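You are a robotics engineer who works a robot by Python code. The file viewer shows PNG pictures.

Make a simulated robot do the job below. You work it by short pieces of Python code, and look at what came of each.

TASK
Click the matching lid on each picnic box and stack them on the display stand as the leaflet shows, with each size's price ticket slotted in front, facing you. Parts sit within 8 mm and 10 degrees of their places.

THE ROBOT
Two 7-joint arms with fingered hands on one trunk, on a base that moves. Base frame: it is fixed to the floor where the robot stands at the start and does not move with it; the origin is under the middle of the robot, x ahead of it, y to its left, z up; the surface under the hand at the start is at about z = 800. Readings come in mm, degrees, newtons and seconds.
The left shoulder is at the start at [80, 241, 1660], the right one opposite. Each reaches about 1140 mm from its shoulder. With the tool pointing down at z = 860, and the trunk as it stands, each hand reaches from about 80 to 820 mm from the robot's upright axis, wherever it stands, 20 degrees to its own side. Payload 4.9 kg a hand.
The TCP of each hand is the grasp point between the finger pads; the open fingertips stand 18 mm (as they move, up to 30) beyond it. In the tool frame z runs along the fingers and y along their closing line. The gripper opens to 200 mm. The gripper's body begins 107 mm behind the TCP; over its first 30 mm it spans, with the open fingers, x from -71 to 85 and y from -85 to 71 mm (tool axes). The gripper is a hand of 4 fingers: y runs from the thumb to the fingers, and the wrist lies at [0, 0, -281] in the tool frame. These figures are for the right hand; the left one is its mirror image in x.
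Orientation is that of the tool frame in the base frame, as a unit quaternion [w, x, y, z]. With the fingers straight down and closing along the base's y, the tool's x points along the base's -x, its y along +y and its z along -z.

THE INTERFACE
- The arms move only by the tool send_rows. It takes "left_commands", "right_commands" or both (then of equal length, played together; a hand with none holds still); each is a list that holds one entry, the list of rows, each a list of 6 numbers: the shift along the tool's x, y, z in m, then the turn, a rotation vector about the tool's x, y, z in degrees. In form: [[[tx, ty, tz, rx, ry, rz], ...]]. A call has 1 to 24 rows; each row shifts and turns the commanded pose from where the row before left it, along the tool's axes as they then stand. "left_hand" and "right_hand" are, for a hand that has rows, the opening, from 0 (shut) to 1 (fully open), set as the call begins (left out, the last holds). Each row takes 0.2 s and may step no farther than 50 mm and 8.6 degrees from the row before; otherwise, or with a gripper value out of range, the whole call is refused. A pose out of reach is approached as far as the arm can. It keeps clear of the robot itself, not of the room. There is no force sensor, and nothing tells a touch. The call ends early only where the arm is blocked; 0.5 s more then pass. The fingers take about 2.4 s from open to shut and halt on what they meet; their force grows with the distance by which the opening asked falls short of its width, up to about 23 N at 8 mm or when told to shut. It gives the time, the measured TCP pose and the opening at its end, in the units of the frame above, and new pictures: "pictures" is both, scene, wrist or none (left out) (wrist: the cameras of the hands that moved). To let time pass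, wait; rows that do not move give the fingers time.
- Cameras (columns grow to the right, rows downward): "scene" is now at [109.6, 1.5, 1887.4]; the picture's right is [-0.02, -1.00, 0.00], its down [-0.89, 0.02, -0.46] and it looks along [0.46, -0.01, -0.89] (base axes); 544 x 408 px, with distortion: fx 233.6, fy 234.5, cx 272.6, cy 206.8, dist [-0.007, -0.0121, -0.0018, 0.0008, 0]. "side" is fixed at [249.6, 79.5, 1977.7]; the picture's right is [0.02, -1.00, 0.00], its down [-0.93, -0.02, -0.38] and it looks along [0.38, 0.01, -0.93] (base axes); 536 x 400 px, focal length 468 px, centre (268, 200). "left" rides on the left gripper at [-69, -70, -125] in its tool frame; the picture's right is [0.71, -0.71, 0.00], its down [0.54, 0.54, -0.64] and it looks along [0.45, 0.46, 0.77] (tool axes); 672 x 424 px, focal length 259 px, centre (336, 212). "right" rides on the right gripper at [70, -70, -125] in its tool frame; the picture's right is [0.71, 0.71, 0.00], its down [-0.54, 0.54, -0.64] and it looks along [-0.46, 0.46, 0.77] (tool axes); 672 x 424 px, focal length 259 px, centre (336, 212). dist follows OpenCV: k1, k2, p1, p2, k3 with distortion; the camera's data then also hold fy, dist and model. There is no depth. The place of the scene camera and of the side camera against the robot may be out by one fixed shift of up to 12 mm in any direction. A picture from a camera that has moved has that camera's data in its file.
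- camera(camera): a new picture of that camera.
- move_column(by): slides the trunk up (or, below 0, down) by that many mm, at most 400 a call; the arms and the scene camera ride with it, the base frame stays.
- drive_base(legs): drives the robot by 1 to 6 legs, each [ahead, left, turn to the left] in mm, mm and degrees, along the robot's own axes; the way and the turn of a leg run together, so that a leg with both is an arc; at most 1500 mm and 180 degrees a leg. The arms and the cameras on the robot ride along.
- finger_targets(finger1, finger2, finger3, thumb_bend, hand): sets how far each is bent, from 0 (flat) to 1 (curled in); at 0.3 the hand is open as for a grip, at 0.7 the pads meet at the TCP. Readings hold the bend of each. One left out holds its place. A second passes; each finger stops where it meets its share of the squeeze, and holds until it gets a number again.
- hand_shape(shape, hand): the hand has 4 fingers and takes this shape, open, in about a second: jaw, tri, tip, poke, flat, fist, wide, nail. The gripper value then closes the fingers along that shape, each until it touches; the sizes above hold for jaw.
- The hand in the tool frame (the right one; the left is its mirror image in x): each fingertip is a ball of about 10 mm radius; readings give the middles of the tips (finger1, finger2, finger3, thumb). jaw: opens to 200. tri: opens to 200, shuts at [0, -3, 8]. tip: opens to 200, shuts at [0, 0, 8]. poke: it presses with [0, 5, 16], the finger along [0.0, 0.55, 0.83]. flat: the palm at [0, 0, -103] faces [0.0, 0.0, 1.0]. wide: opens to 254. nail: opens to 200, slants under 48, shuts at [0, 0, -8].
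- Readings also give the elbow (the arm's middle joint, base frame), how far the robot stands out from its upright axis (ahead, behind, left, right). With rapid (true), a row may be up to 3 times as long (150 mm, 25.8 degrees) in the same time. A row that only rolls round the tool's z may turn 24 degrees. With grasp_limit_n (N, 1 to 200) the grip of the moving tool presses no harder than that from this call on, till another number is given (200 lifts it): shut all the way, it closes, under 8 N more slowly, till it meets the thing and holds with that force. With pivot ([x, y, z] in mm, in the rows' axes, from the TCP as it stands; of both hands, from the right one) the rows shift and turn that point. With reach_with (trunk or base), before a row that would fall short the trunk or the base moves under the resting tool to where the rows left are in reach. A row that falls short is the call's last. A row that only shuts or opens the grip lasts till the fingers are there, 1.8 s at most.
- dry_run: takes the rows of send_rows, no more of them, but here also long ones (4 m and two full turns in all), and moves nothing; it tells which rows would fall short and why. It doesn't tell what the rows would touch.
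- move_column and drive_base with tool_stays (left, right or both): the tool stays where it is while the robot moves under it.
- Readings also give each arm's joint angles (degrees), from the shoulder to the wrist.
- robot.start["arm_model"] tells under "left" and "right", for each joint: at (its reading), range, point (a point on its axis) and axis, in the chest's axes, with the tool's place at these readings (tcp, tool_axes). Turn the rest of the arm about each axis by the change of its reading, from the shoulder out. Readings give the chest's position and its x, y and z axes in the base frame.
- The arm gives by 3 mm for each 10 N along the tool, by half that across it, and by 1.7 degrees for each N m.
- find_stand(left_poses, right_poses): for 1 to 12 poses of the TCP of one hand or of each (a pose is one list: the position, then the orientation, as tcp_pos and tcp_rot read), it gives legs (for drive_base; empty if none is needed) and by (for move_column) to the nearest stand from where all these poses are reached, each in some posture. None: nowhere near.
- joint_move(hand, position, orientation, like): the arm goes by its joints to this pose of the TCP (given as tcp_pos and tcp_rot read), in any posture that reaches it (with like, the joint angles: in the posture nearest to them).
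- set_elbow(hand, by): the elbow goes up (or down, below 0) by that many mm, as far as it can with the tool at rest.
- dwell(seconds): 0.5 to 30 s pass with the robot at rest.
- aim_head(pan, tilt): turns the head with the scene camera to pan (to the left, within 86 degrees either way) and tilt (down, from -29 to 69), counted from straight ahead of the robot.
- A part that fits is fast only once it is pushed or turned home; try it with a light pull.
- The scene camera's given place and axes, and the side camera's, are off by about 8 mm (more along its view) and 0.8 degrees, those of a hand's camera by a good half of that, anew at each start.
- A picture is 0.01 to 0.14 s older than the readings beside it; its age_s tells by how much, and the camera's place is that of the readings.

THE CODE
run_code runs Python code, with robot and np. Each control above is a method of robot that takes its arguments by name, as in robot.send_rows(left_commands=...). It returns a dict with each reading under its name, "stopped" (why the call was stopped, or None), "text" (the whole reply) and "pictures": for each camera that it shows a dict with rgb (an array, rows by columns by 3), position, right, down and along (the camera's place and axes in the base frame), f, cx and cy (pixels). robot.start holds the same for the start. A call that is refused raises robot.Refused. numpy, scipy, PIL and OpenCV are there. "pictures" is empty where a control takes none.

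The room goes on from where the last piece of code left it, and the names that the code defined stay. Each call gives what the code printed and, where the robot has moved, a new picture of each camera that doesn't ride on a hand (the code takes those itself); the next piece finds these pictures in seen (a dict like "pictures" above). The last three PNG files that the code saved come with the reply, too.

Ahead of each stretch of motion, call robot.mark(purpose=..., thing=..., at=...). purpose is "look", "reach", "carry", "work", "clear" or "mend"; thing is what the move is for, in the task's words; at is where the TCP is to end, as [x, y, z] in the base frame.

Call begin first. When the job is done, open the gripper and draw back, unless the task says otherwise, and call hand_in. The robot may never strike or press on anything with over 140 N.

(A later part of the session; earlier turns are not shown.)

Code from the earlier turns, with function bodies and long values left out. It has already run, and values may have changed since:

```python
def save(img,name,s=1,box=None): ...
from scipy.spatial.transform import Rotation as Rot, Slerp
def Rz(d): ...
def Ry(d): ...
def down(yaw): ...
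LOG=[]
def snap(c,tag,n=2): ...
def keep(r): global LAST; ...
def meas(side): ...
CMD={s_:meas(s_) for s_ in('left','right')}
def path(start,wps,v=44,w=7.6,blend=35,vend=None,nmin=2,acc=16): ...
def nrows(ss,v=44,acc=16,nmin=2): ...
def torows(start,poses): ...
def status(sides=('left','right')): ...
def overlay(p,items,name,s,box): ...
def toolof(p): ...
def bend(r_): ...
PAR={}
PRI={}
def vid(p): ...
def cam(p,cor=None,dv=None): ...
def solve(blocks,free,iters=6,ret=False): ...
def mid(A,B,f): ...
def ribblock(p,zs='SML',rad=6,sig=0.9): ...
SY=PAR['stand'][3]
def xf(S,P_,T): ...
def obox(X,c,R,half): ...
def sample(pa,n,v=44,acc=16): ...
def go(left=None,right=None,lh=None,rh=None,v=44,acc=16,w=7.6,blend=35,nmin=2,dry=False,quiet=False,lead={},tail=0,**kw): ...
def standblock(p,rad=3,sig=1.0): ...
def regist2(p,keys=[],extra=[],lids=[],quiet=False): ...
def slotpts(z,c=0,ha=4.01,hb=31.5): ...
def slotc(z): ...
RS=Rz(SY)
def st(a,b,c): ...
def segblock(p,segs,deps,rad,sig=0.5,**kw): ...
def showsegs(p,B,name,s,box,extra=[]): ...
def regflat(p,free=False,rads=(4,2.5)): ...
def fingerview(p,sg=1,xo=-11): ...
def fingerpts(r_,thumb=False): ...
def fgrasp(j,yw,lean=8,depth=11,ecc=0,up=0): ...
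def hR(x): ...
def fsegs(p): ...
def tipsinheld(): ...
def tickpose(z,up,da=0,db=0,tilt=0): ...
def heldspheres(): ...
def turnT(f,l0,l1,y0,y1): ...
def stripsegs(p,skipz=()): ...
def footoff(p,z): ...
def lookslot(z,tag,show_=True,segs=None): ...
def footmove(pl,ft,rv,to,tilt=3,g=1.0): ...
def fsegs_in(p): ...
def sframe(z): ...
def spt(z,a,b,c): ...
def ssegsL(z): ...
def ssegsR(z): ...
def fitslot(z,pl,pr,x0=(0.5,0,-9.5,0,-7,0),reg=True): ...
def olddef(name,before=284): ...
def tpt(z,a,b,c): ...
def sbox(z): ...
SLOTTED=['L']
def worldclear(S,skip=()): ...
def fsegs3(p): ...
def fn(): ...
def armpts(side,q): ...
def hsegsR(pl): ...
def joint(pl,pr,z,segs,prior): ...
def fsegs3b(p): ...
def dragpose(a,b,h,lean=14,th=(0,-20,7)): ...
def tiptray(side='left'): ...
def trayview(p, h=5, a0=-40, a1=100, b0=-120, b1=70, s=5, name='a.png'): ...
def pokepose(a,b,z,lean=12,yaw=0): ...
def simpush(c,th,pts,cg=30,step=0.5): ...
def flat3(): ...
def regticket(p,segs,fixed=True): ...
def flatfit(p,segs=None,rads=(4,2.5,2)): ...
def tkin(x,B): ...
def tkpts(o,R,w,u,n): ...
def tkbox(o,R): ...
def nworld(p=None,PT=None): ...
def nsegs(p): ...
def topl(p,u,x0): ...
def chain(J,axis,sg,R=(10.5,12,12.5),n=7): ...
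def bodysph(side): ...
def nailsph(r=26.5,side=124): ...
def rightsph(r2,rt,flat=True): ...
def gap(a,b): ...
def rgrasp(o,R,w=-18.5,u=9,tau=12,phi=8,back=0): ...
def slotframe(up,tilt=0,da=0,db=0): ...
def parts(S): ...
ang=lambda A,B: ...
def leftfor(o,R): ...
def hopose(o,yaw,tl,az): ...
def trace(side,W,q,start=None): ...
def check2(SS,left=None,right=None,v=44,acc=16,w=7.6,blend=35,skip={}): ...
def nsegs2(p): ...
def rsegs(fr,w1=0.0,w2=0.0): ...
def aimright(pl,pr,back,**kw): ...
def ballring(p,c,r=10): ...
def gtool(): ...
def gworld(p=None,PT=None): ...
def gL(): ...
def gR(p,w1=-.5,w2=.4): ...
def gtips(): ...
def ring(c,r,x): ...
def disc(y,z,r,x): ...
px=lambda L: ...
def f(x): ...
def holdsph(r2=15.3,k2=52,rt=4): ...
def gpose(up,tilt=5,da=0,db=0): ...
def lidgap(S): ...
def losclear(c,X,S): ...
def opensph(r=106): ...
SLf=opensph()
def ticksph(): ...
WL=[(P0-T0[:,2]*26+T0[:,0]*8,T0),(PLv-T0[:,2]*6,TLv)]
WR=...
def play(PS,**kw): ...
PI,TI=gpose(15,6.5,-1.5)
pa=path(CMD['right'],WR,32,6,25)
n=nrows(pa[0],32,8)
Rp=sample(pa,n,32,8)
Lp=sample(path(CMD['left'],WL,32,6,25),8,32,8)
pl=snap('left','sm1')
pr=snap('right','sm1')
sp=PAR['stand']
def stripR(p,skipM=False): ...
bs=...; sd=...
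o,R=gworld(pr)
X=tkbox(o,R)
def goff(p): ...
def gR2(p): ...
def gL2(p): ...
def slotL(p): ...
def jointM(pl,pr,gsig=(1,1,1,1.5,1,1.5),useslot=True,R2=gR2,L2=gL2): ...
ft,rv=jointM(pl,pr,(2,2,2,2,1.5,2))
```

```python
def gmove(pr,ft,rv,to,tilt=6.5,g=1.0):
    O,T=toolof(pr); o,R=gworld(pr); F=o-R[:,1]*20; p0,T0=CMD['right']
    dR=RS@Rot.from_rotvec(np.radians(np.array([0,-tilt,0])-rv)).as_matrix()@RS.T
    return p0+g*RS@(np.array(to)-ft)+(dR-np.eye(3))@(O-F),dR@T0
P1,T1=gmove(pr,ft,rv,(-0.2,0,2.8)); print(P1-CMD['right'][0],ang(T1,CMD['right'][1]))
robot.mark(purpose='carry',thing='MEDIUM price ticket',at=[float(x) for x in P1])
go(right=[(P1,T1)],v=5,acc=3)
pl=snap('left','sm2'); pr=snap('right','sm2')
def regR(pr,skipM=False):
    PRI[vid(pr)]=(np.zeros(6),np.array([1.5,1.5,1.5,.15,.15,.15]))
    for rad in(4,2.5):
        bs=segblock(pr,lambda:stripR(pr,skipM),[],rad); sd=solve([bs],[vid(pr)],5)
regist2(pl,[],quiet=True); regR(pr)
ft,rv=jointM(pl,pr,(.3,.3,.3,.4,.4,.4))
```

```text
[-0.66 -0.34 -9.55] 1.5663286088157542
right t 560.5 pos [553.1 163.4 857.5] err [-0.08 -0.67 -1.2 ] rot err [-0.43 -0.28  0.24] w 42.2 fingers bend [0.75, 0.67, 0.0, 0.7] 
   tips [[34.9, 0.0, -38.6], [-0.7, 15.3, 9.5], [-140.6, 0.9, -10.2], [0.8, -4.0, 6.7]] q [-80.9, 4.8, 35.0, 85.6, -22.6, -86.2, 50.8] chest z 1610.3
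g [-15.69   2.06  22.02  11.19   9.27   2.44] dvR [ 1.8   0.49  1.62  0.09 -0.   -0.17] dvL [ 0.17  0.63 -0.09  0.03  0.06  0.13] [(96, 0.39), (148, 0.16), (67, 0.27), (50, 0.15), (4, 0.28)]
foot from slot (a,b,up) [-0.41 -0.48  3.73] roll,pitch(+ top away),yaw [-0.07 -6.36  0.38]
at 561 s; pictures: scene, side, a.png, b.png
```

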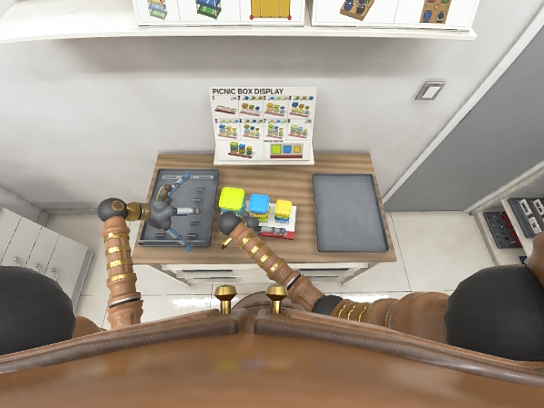

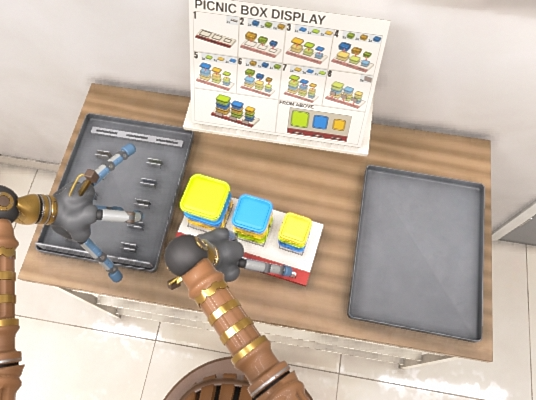

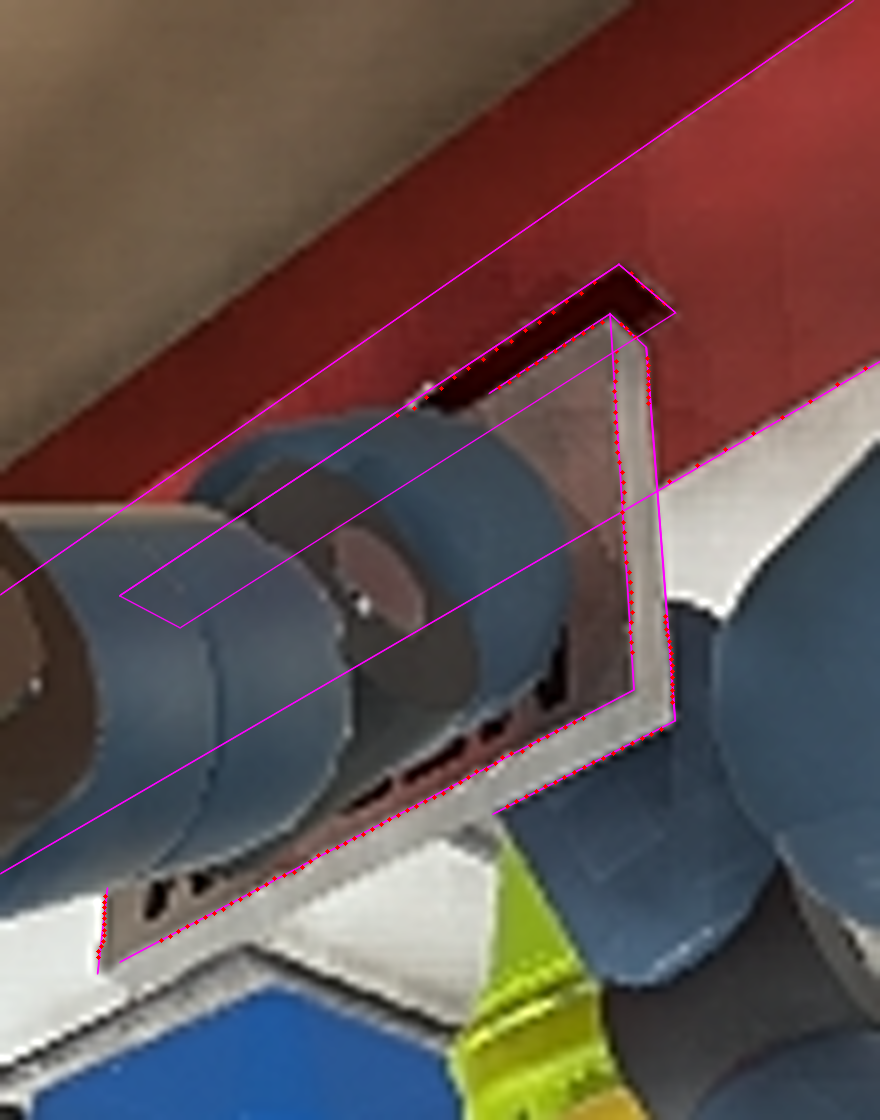

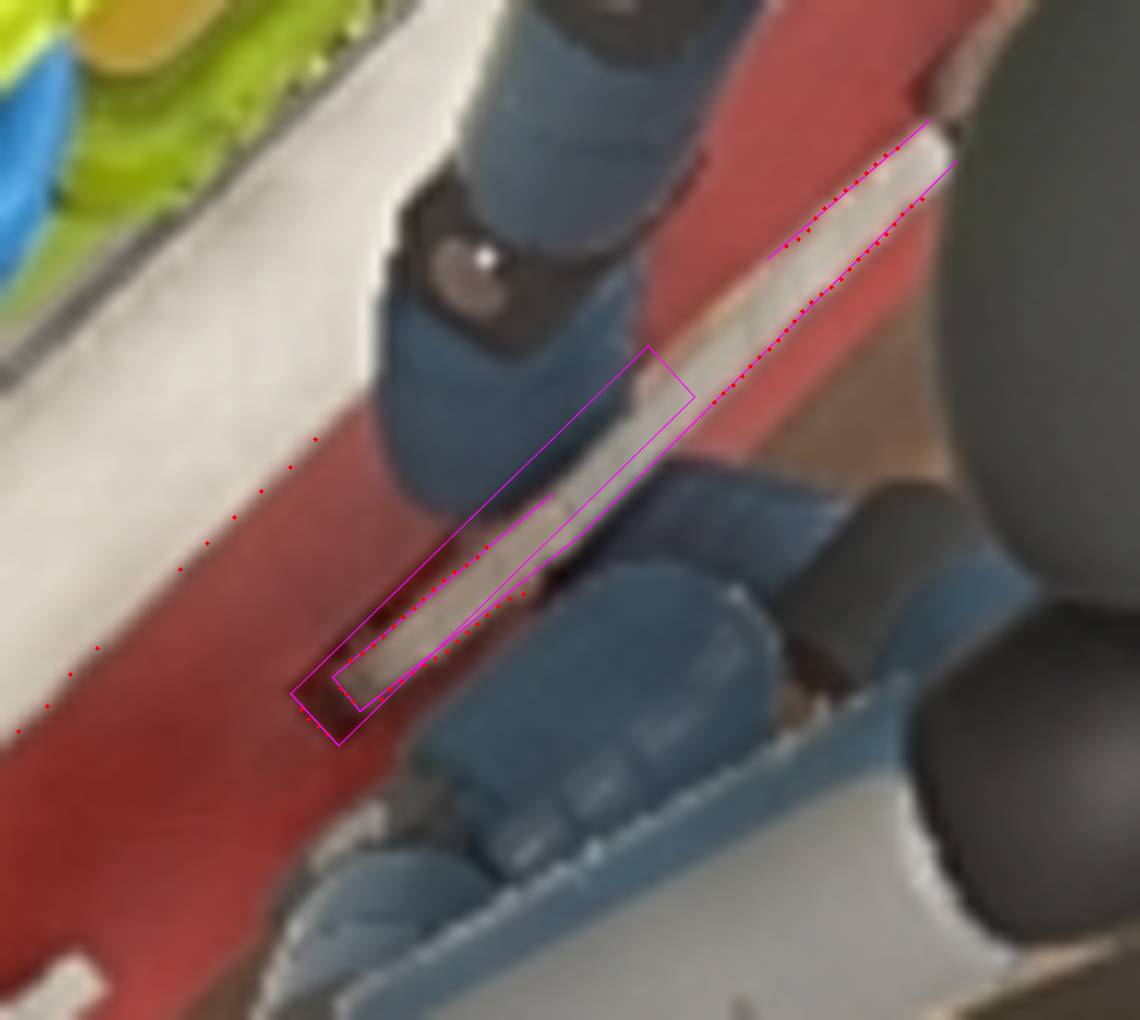

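```python
P0,T0=CMD['right']
Pa=P0+RS@[0.5,0.7,-3.2]; P1=P0+RS@[1.3,0.7,-14.8]
O,T=toolof(pr); S_=xf(holdsph(),O+P1-P0,T); print(lidgap(S_),parts(S_))
robot.mark(purpose='work',thing='MEDIUM price ticket',at=[float(x) for x in P1])
go(right=[(Pa,T0),(P1,T0)],v=3.2,acc=2,blend=2)
pl=snap('left','sm3'); pr=snap('right','sm3')
def gR3(p):
    o,R=gworld(p); f=lambda w,u,n:tkpts(o,R,w,u,n); c=f(0,0,0); m=dict(mask=False,step=1.2,ch=(0,.5,.5),thr=3)
    return [(f(-1,-1,-1),f(-1,1,-1),c,1,dict(m,f0=.25,f1=.45,step=.7)),(f(-1,-1,-1),f(-1,1,-1),c,1,dict(m,f0=.72,f1=.95,step=.7)),
            (f(-1,1,-1),f(-.4,1,-1),c,1,m),(f(-1,1,1),f(.9,1,1),f(0,1,0),1,dict(m,f0=.1)),
            (f(-1,-1,1),f(-1,1,1),f(-1,0,0),1,dict(m,f0=.3,f1=.9)),(f(1,1,1),f(1,.55,1),c,0,dict(m,f0=.2,f1=.9,step=.6))]
def gL3(p):
    o,R=gworld(p); f=lambda w,u,n:tkpts(o,R,w,u,n); m=dict(mask=False,step=1.0,ch=(0,.5,.5),thr=3)
    return [(f(-1,-1,1),f(-1,1,1),f(-1,0,-1),1,dict(m,f0=.3,f1=.7)),(f(-1,-1,-1),f(-1,1,-1),f(-1,0,1),1,dict(m,f0=.3,f1=.7)),
            (f(-1,1,1),f(1,1,1),f(0,1,-1),1,dict(m,f0=.35,f1=.7)),(f(1,-.2,-1),f(1,1,-1),f(1,0,1),1,dict(m,f0=.1,f1=.6))]
regist2(pl,[],quiet=True); regR(pr,True)
ft,rv=jointM(pl,pr,(.5,.5,.5,2,1.5,1.5),False,gR3,gL3); gtips()
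```

```text
[18.8, 7.6, 14.6] {'stackM': (11.9, 'stackM'), 'others': (9.1, 'tL'), 'stand': 8.4}
right t 562.1 pos [554.5 164.8 845.1] err [-0.13  0.44  1.2 ] rot err [-0.5  -0.19  0.23] w 42.2 fingers bend [0.75, 0.67, 0.0, 0.7] 
   tips [[34.9, 0.0, -38.6], [-0.7, 15.3, 9.5], [-140.6, 0.9, -10.2], [0.8, -4.0, 6.7]] q [-80.4, 5.4, 34.9, 83.0, -23.0, -84.3, 51.2] chest z 1610.3
g [-15.74   1.73  21.42  11.56   8.35   2.47] dvR [ 0.39  0.57  1.29  0.04  0.02 -0.02] dvL [ 0.67  1.9  -1.18  0.22 -0.02  0.14] [(77, 0.32), (131, 0.2), (39, 0.22), (44, 0.1)]
foot from slot (a,b,up) [ 0.34  0.75 -9.09] roll,pitch(+ top away),yaw [-1.06 -6.09  0.4 ]
tips in ticket (w,u,n) [array([-17.5,  11.8, -10.3]), array([-18. ,  10.6,   9.3])]
at 562 s; pictures: scene, side, a.png, b.png
```

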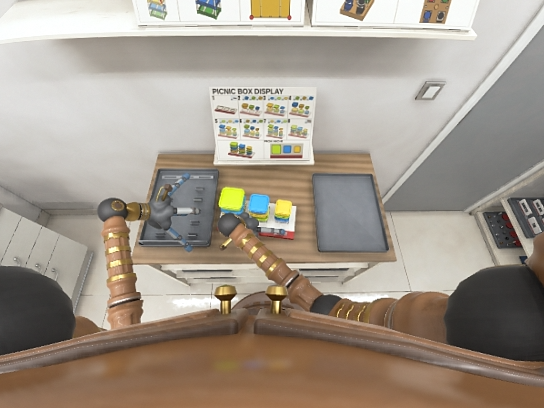

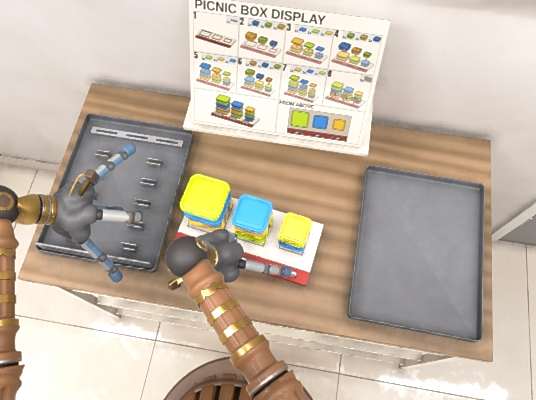

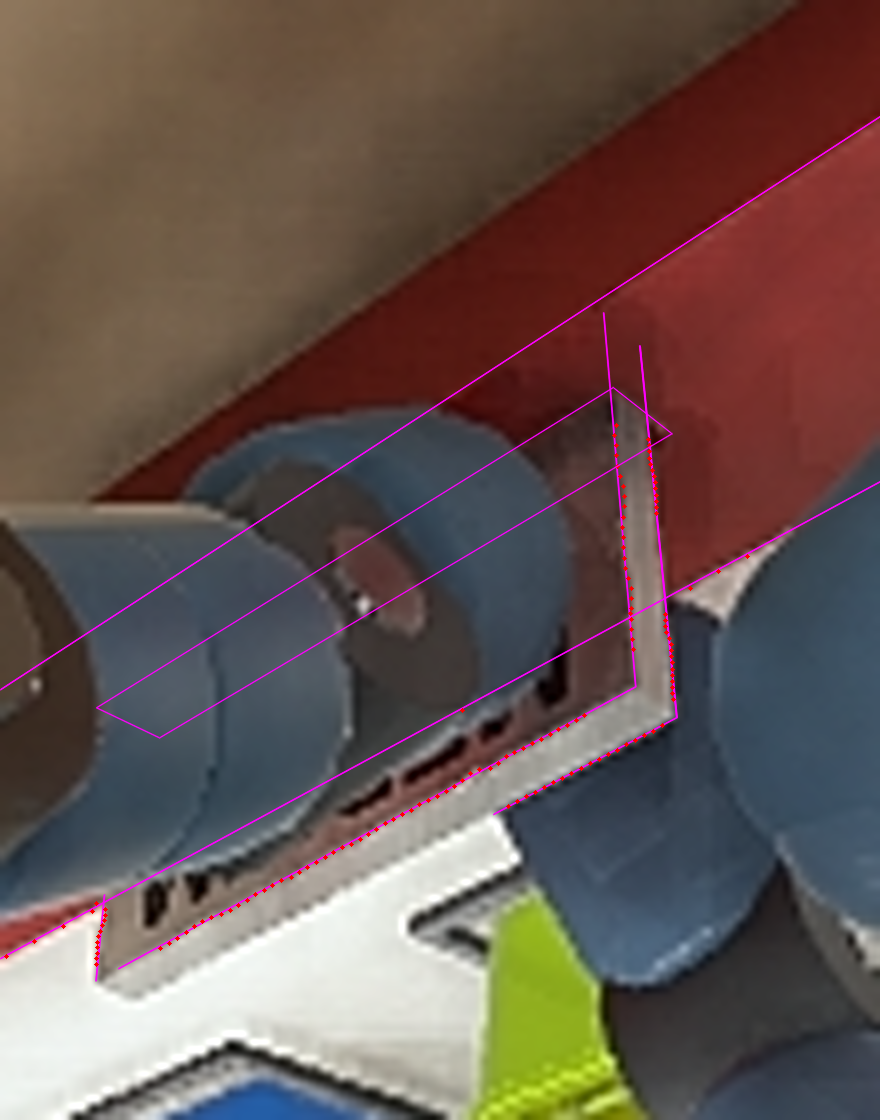

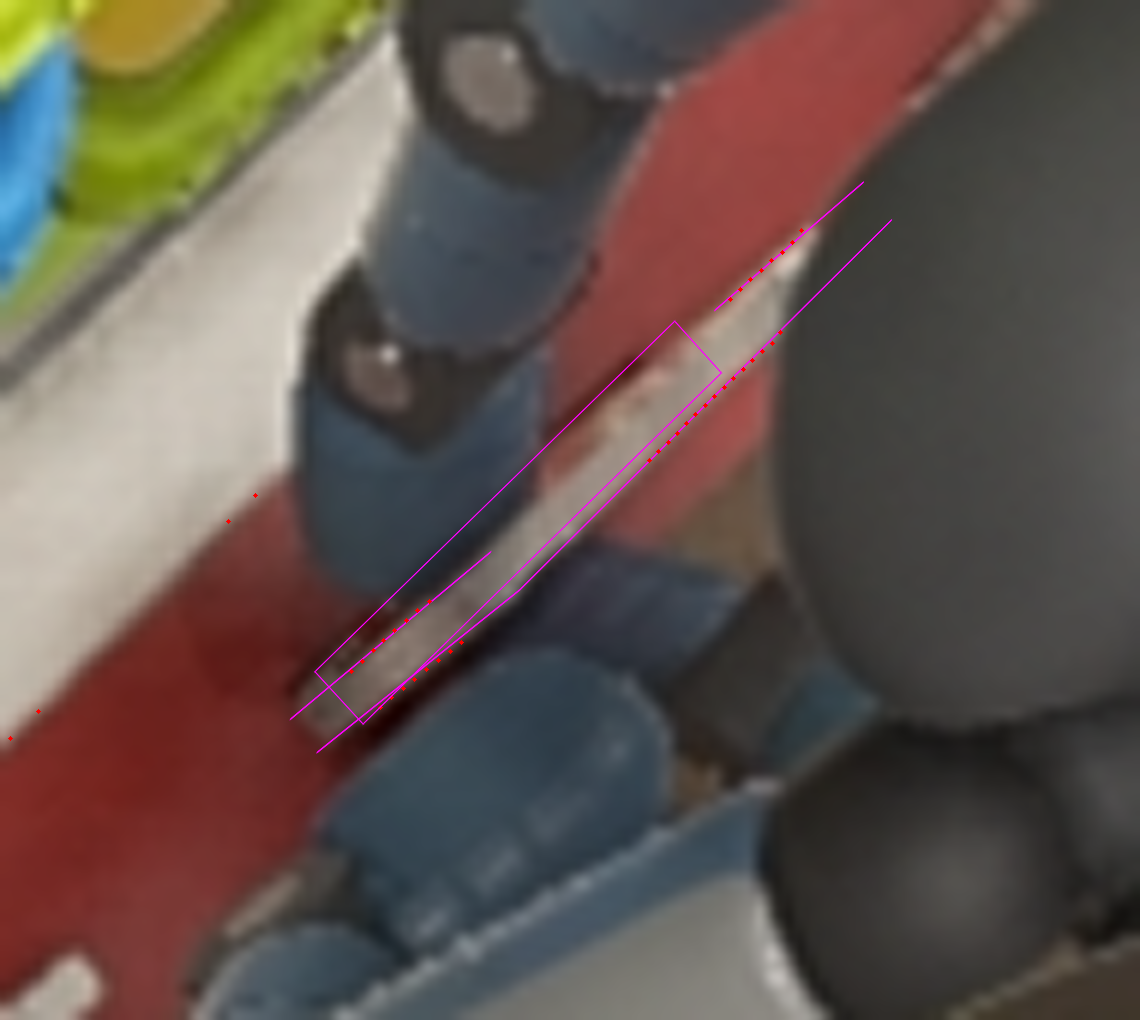

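```python
for tag in('ho1','ho4'):
    p_=[x for x in LOG if x.get('tag')==tag][1]; O,T=toolof(p_); cR=cam(p_)
    overlay(p_,[('line',disc(y,-45.3,10.4,10.55)) for y in(52,58)],{'ho1':'a.png','ho4':'b.png'}[tag],9,(365,250,465,340)); print(p_['r']['right_fingertips'])
```

```text
[[34.9, 0.0, -38.6], [-0.3, 22.8, 7.9], [-140.6, 0.9, -10.2], [0.6, -22.5, 9.6]]
[[34.9, 0.0, -38.6], [-0.1, 9.1, 8.8], [-140.6, 0.9, -10.2], [-0.3, -14.2, 9.6]]
at 562 s; pictures: a.png, b.png
```

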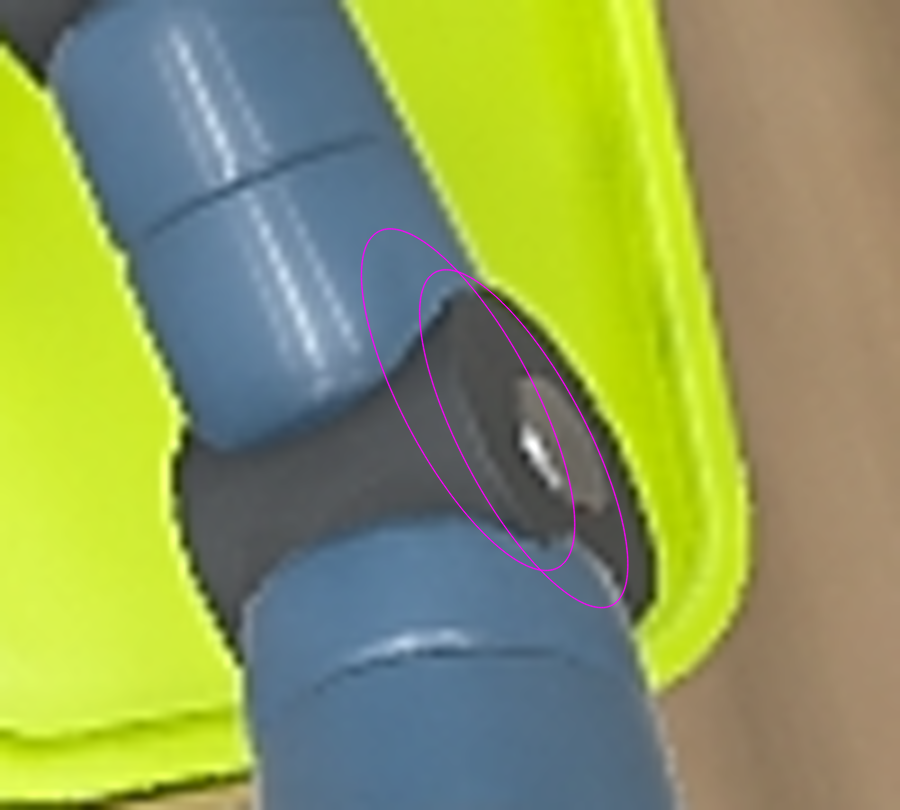

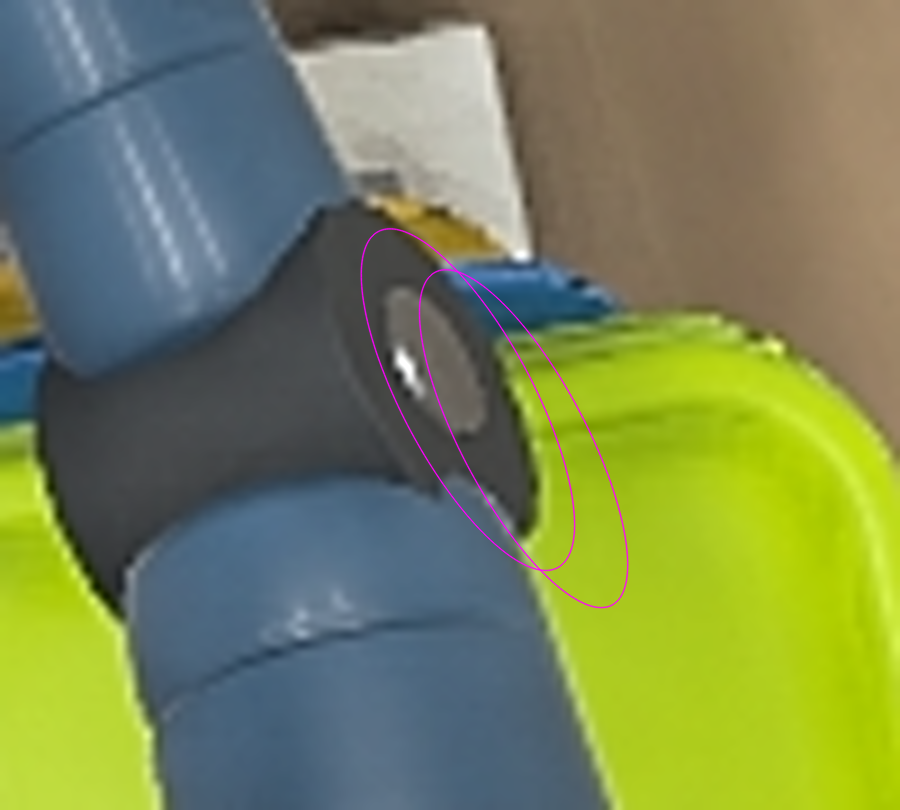

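```python
P0,T0=CMD['right']; P1=P0+RS@[0.7,-0.3,-2.6]
O,T=toolof(pr); print(lidgap(xf(holdsph(),O+P1-P0,T)),lidgap(xf(holdsph(18,56.5,13),O+P1-P0,T)),parts(xf(holdsph(18,56.5,13),O+P1-P0,T)))
robot.mark(purpose='work',thing='MEDIUM price ticket',at=[float(x) for x in P1])
go(right=[(P1,T0)],v=2,acc=2)
pl=snap('left','sm4'); pr=snap('right','sm4')
regist2(pl,[],quiet=True); regR(pr,True)
ft,rv=jointM(pl,pr,(.5,.5,.5,2,1.5,1.5),False,gR3,gL3); gtips()
O,T=toolof(pr); print(lidgap(xf(holdsph(),O,T)),lidgap(xf(holdsph(18,56.5,13),O,T)),parts(xf(holdsph(18,56.5,13),O,T)))
```

```text
[18.0, 7.0, 14.4] [15.6, 2.9, 11.4] {'stackM': (7.3, 'stackM'), 'others': (7.8, 'tL'), 'stand': 4.7}
right t 563.0 pos [554.7 164.5 841.4] err [-0.51  0.63  0.1 ] rot err [-0.47 -0.44  0.33] w 42.0 fingers bend [0.75, 0.67, 0.0, 0.7] 
   tips [[34.9, 0.0, -38.6], [-0.7, 15.3, 9.5], [-140.6, 0.9, -10.2], [0.8, -4.0, 6.7]] q [-80.2, 5.5, 35.0, 82.6, -23.1, -83.9, 51.1] chest z 1610.7
g [-16.03   1.76  20.99  12.97   9.14   2.39] dvR [ 1.38  0.05  0.43  0.04  0.03 -0.03] dvL [ 0.61  1.81 -1.06  0.21 -0.02  0.15] [(75, 0.28), (130, 0.18), (39, 0.57), (39, 0.11)]
foot from slot (a,b,up) [  1.25   1.82 -10.72] roll,pitch(+ top away),yaw [-0.3  -4.72  0.22]
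tips in ticket (w,u,n) [array([-17.9,  11.4, -10. ]), array([-18.3,   9.7,   9.5])]
[17.3, 6.3, 13.5] [15.0, 2.3, 10.5] {'stackM': (6.7, 'stackM'), 'others': (6.9, 'tL'), 'stand': 5.2}
at 563 s; pictures: scene, side, a.png, b.png
```

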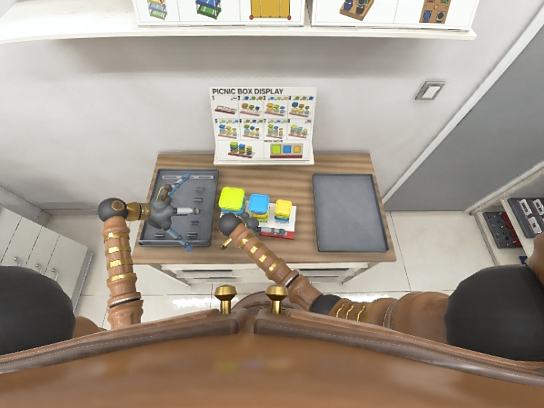

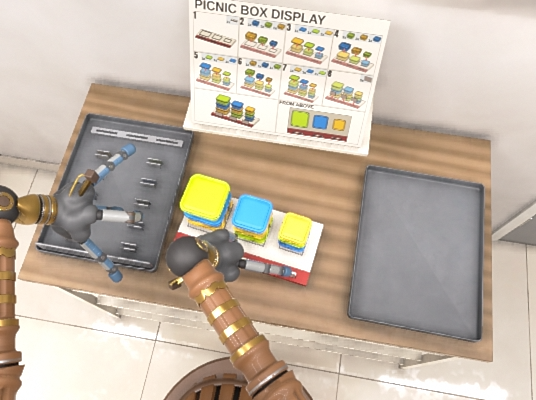

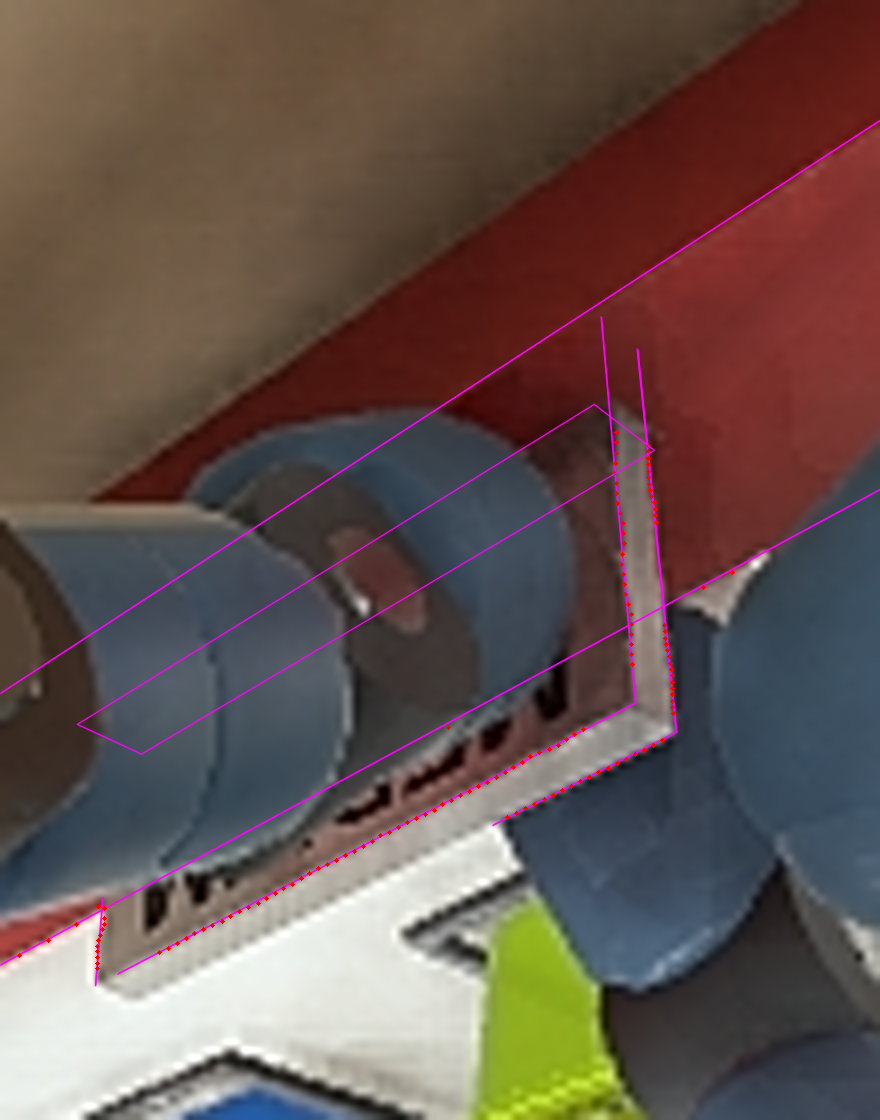

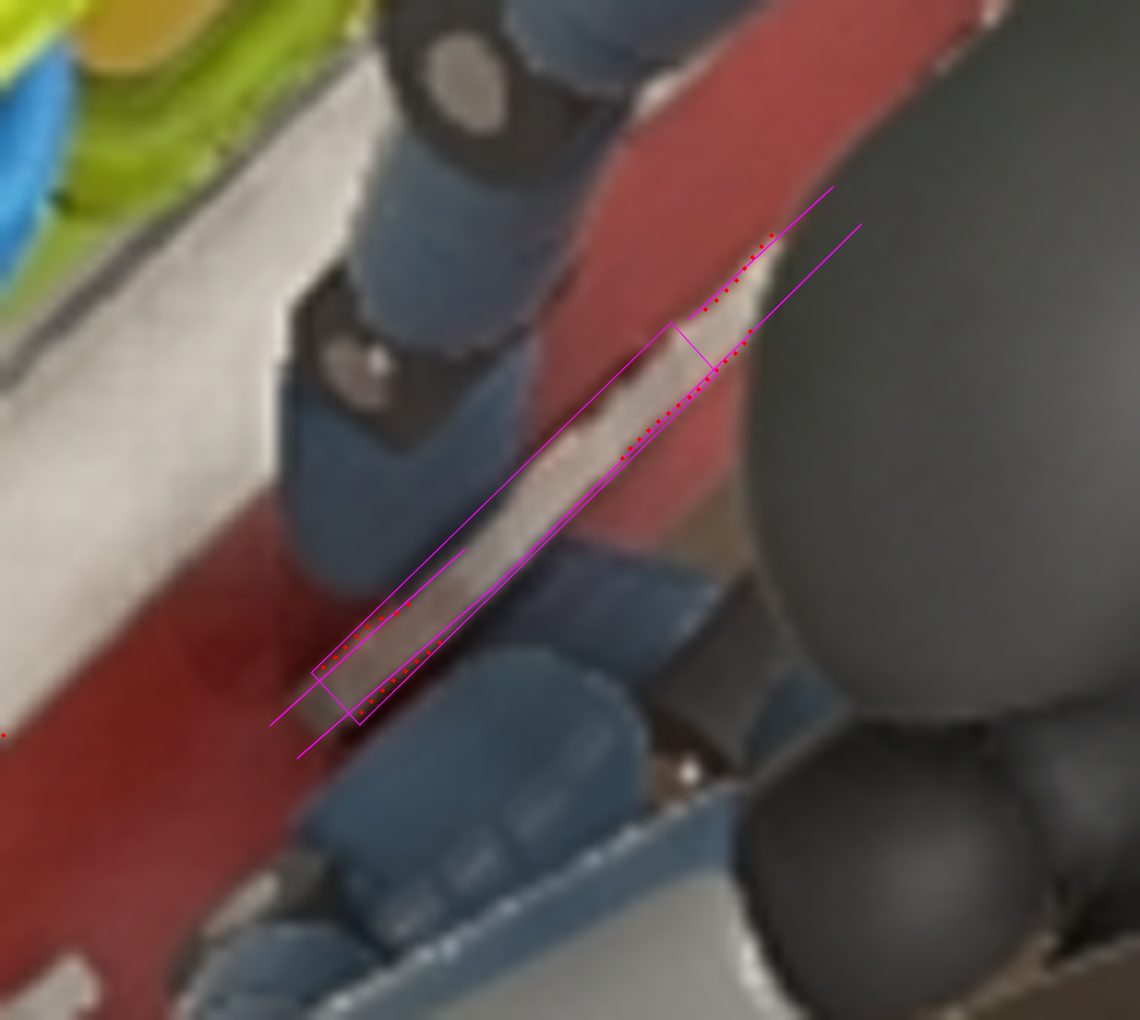

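```python
robot.mark(purpose='clear',thing='MEDIUM price ticket',at=[float(x) for x in CMD['right'][0]+[0,0,40]])
keep(robot.finger_targets(finger2=bend(17.5),thumb_bend=bend(13),hand='right')); status(['right'])
pl=snap('left','sm5'); pr=snap('right','sm5'); save(pr['rgb'],'a.png',5,(275,110,475,340)); save(pl['rgb'],'b.png',9,(390,0,510,110))
gtips()
```

```text
right t 564.0 pos [556.4 165.9 839.8] err [ 1.19  2.03 -1.5 ] rot err [-0.3  -0.28  0.43] w 44.9 fingers bend [0.75, 0.67, 0.0, 0.68] 
   tips [[34.9, 0.0, -38.6], [1.8, 17.9, 9.6], [-140.6, 0.9, -10.2], [-0.1, -14.0, 8.6]] q [-80.1, 5.5, 35.0, 82.4, -23.1, -83.7, 51.1] chest z 1610.3
tips in ticket (w,u,n) [array([-20.6,  11.4, -12.4]), array([-16.4,   5.9,  18.8])]
at 564 s; pictures: scene, side, a.png, b.png
```

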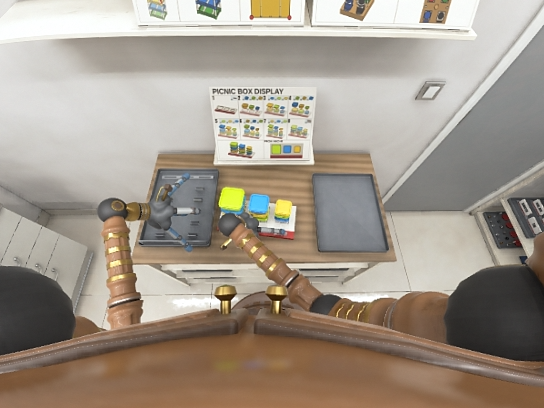

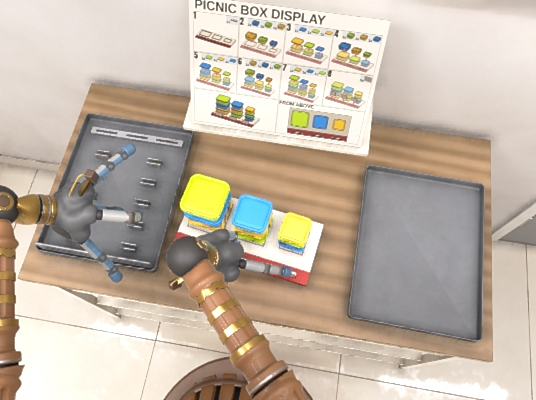

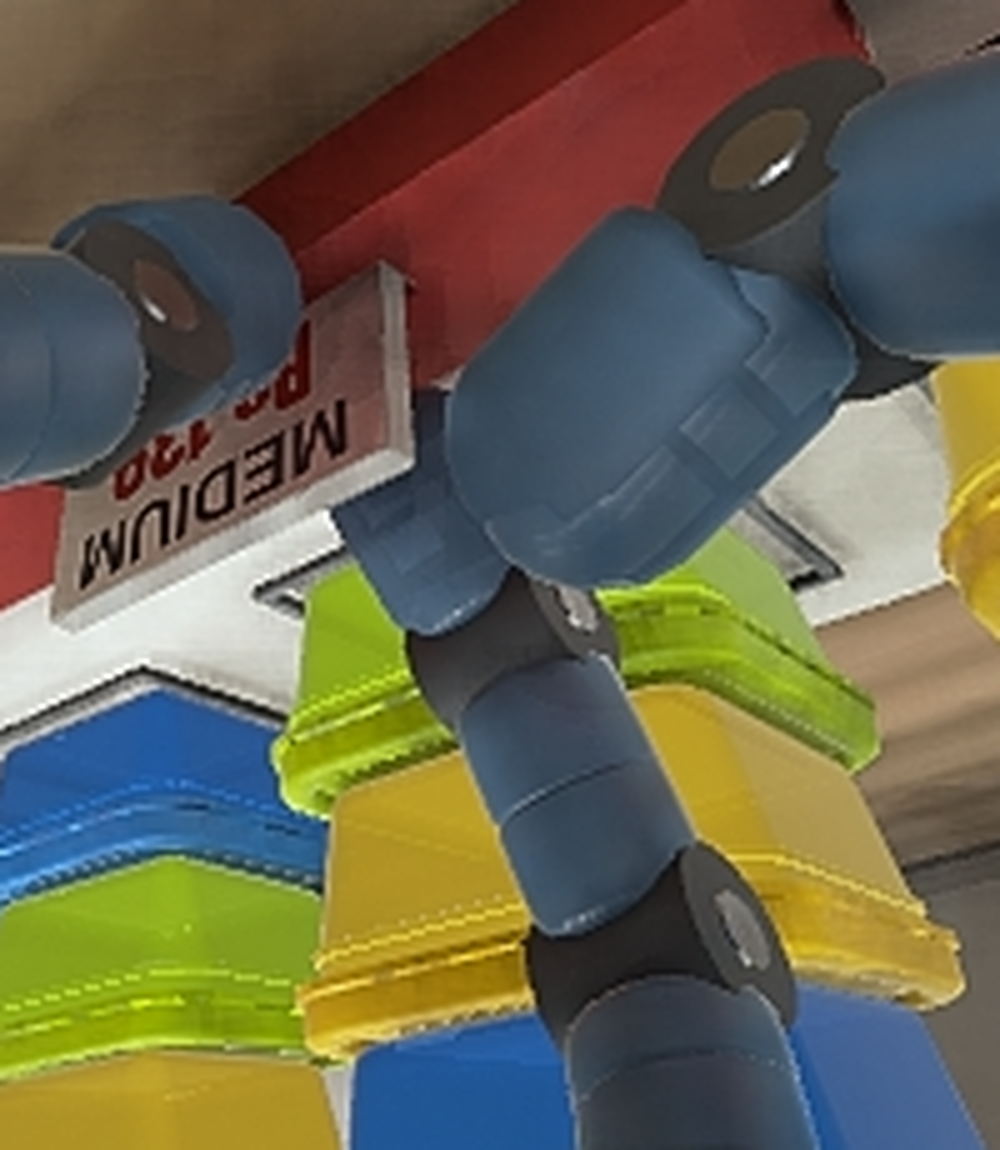

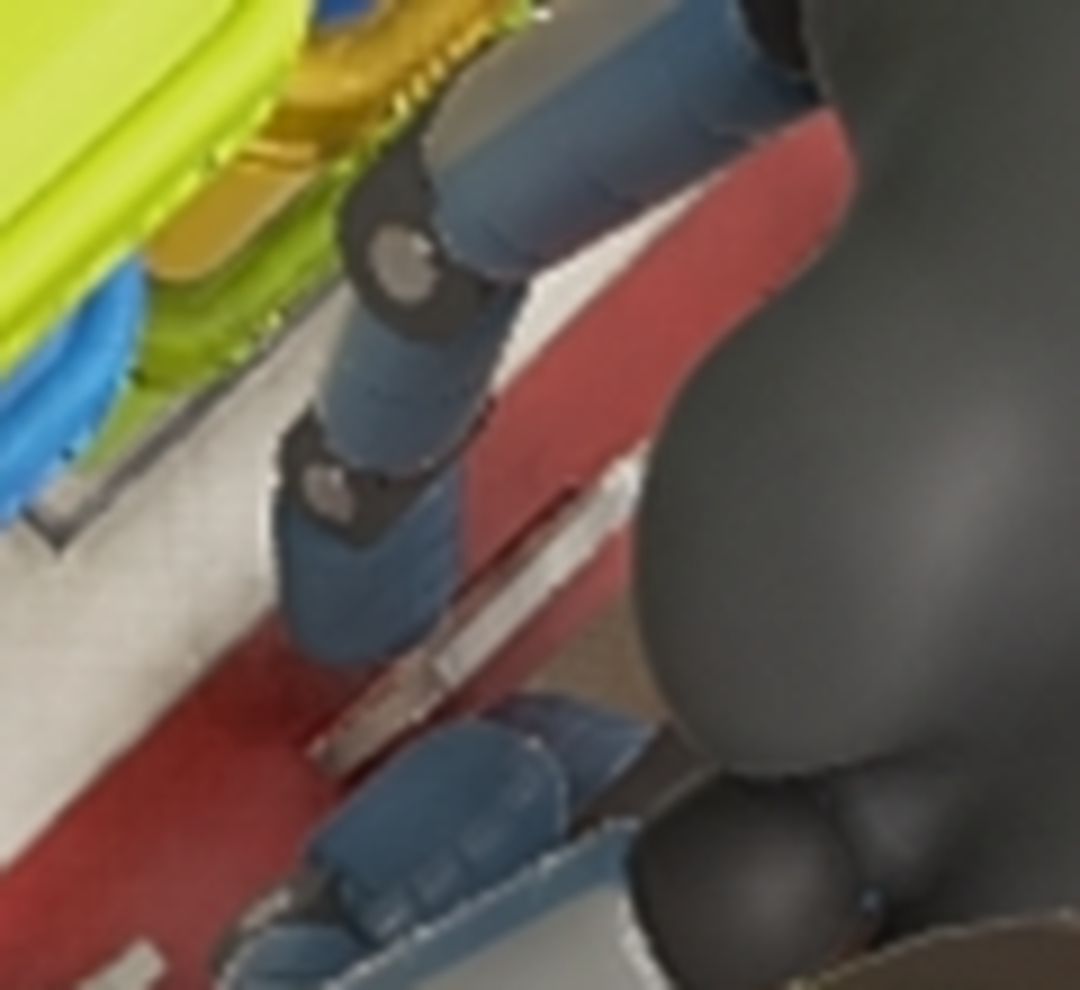

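```python
P0,T0=CMD['right']; e=np.array([0.8,1.0,-0.8])
def leaned(d,dv):
    dR=RS@Ry(-d)@RS.T; F=P0+T0@[0,17.9,9.6]; return F+dR@(P0-F)+RS@np.array(dv,float),dR@T0
W1=leaned(4,(0.6,0,24)); W2=leaned(8,(-10,0,55))
TF=Rz(SY+8)@Ry(-30)@down(0); PF=slotc('M')+RS@[-105,-50,165]
WR=[W1,W2,(PF,TF)]
pa=path(CMD['right'],WR,30,6,12); n=nrows(pa[0],30,5); Rp=sample(pa,n,30,5); So=holdsph(18,56.5,14)
for i,(P_,T) in enumerate([CMD['right']]+Rp):
    S_=xf(So,P_+e,T); tk=(obox(S_[:,:3],slotc('M')+RS@[-0.8,0,8.6],RS@Ry(-5),np.array([2.5,30,20]))-S_[:,3]).min()
    print(i,P_.round(),lidgap(S_),round(tk,1),worldclear(S_,('M',)),gap(S_,xf(SLf,*CMD['left']))[0])
go(right=WR,v=30,acc=5,w=6,blend=12,dry=True)
JAW=np.vstack([chain([[110,8],[116,-16],[96,-52],[57,-115]],ax,sg) for ax in(0,1) for sg in(1,-1)]+[bodysph('right')])
print(worldclear(xf(JAW,PF,TF)),gap(xf(JAW,PF,TF),xf(SLf,*CMD['left'])),worldclear(xf(SLf,*CMD['left'])))
```

```text
0 [555. 164. 841.] [15.4, 2.5, 11.5] -0.8 (7.3, 'tL') 66.2
1 [555. 164. 846.] [16.9, 4.6, 11.6] -0.2 (9.8, 'tL') 67.2
2 [555. 164. 855.] [21.3, 8.8, 10.1] 2.1 (16.4, 'tL') 69.7
3 [554. 164. 869.] [27.9, 15.3, 10.2] 10.3 (28.5, 'tL') 65.6
4 [548. 166. 886.] [40.5, 26.1, 20.6] 26.0 (43.9, 'stackL') 61.2
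5 [534. 163. 903.] [60.3, 42.7, 36.3] 46.3 (60.9, 'stackL') 71.2
6 [514. 155. 921.] [84.6, 63.2, 55.5] 67.5 (86.8, 'stackL') 95.6
7 [495. 146. 938.] [108.9, 85.2, 76.1] 89.8 (107.7, 'tS') 107.7
8 [478. 140. 953.] [129.3, 104.3, 92.8] 109.1 (119.2, 'tS') 120.5
9 [465. 134. 964.] [145.6, 119.9, 106.0] 124.8 (130.2, 'stackS') 133.5
10 [455. 130. 973.] [157.8, 131.7, 116.4] 136.9 (138.2, 'stackS') 144.5
11 [448. 128. 979.] [166.0, 139.6, 123.5] 145.2 (144.0, 'stackS') 152.3
12 [445. 126. 982.] [170.1, 143.6, 127.2] 149.3 (147.1, 'stackS') 156.3
12 rows: in reach
(97.4, 'stackM') (132.7, (7, 21)) (94.7, 'plate')
at 564 s; pictures: scene, side
```

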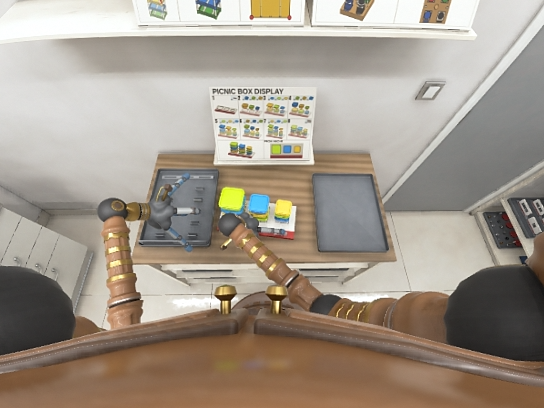

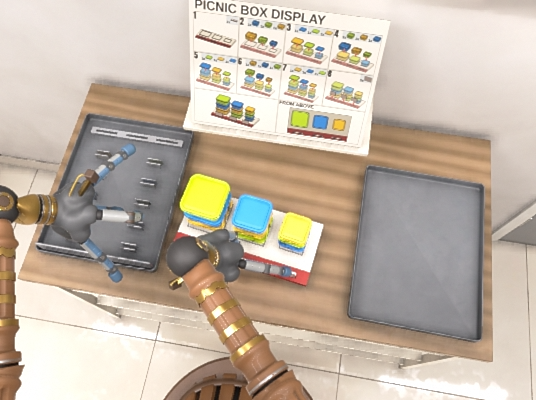

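```python
W1=leaned(4,(1.6,0,24)); TF=Rz(SY+25)@Ry(-28)@down(0); PF=slotc('M')+RS@[-62,-205,175]
WR=[W1,W2,(slotc('M')+RS@[-62,-50,150],mid(W2[1],TF,.45)),(PF,TF)]
pa=path(CMD['right'],WR,36,6,12); n=nrows(pa[0],36,6); Rp=sample(pa,n,36,6); ok=True
for i,(P_,T) in enumerate(Rp):
    S_=xf(So,P_+e,T); tk=(obox(S_[:,:3],slotc('M')+RS@[-0.8,0,8.6],RS@Ry(-5),np.array([2.5,30,20]))-S_[:,3]).min()
    a_=(min(lidgap(S_)),round(tk,1),worldclear(S_,('M',))[0],gap(S_,xf(SLf,*CMD['left']))[0]); print(i,P_.round(),a_); ok&=min(a_[0],a_[2],a_[3])>3 and tk>-0.5
wc=worldclear(xf(JAW,PF,TF)); print(wc)
if ok and wc[0]>40 and go(right=WR,v=36,acc=6,w=6,blend=12,dry=True):
    robot.mark(purpose='clear',thing='MEDIUM price ticket',at=[float(x) for x in PF])
    play({'left':[CMD['left']],'right':Rp},left_hand=1.0)
    keep(robot.hand_shape(shape='jaw',hand='right')); status()
    SLOTTED.append('M')
    pl=snap('left','fin'); pr=snap('right','fin'); ps=snap('side','fin',3)
    save(pl['rgb'],'a.png',2); save(pr['rgb'],'b.png',2); save(ps['rgb'],'c.png',6,(160,160,340,300))
```

```text
0 [556. 164. 847.] (5.0, np.float64(0.1), 10.3, 67.4)
1 [556. 164. 858.] (8.8, np.float64(4.4), 18.5, 70.2)
2 [552. 165. 875.] (12.4, np.float64(14.9), 34.4, 63.5)
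3 [543. 164. 896.] (27.0, np.float64(35.9), 50.1, 63.8)
4 [527. 151. 916.] (41.4, np.float64(59.0), 75.7, 87.1)
5 [507. 133. 940.] (60.3, np.float64(86.4), 90.9, 108.4)
6 [488. 115. 964.] (78.5, np.float64(113.2), 101.3, 130.0)
7 [476.  84. 972.] (89.0, np.float64(128.9), 98.8, 163.0)
8 [466.  50. 978.] (107.2, np.float64(148.4), 101.0, 199.0)
9 [457.  22. 982.] (127.4, np.float64(168.3), 103.8, 230.0)
10 [451.  -1. 986.] (145.5, np.float64(185.8), 109.1, 255.4)
11 [445. -17. 989.] (159.9, np.float64(199.7), 115.5, 274.6)
12 [442. -29. 991.] (169.8, np.float64(209.3), 120.8, 287.5)
13 [440. -34. 992.] (174.9, np.float64(214.1), 123.7, 294.0)
(106.7, 'stackS')
14 rows: in reach
left t 567.9 pos [620.  396.2 984.4] err [ 0.41 -0.49  0.19] rot err [ 0.23 -0.26 -0.1 ] w 199.2 nail bend [0.0, 0.3, 0.0, 0.3] 
   tips [[-146.0, 0.0, -13.3], [0.3, 110.1, 8.3], [143.6, -0.6, -11.1], [0.2, -109.9, 7.4]] q [-38.4, -15.7, 60.2, 105.9, 56.0, -88.4, 68.7] chest z 1611.0
right t 567.9 pos [441.7 -32.6 989.5] err [ 1.55  1.73 -2.35] rot err [-0.28 -0.41  0.07] w 45.1 fingers bend [0.75, 0.67, 0.0, 0.68] 
   tips [[34.9, 0.0, -38.6], [1.8, 17.9, 9.6], [-140.6, 0.9, -10.2], [0.0, -14.8, 8.2]] q [-80.0, -44.7, 29.1, 132.2, 0.3, -70.4, 44.4] chest z 1611.0
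left t 568.8 pos [620.1 396.2 984.3] err [ 0.51 -0.49  0.09] rot err [ 0.23 -0.26 -0.1 ] w 199.2 nail bend [0.0, 0.3, 0.0, 0.3] 
   tips [[-146.0, 0.0, -13.3], [0.3, 110.1, 8.3], [143.6, -0.6, -11.1], [0.2, -109.9, 7.4]] q [-38.4, -15.7, 60.2, 105.9, 56.0, -88.4, 68.7] chest z 1611.0
right t 568.8 pos [441.7 -32.5 989.6] err [ 1.55  1.83 -2.25] rot err [-0.23 -0.34  0.17] w 192.6 jaw bend [0.32, 0.31, 0.3, 0.31] 
   tips [[105.6, 0.1, 9.3], [-0.2, 106.8, 9.2], [-110.0, -0.2, 7.6], [-0.4, -108.4, 9.3]] q [-80.0, -44.7, 29.1, 132.2, 0.3, -70.4, 44.4] chest z 1611.0
at 569 s; pictures: scene, side, a.png, b.png, c.png
```

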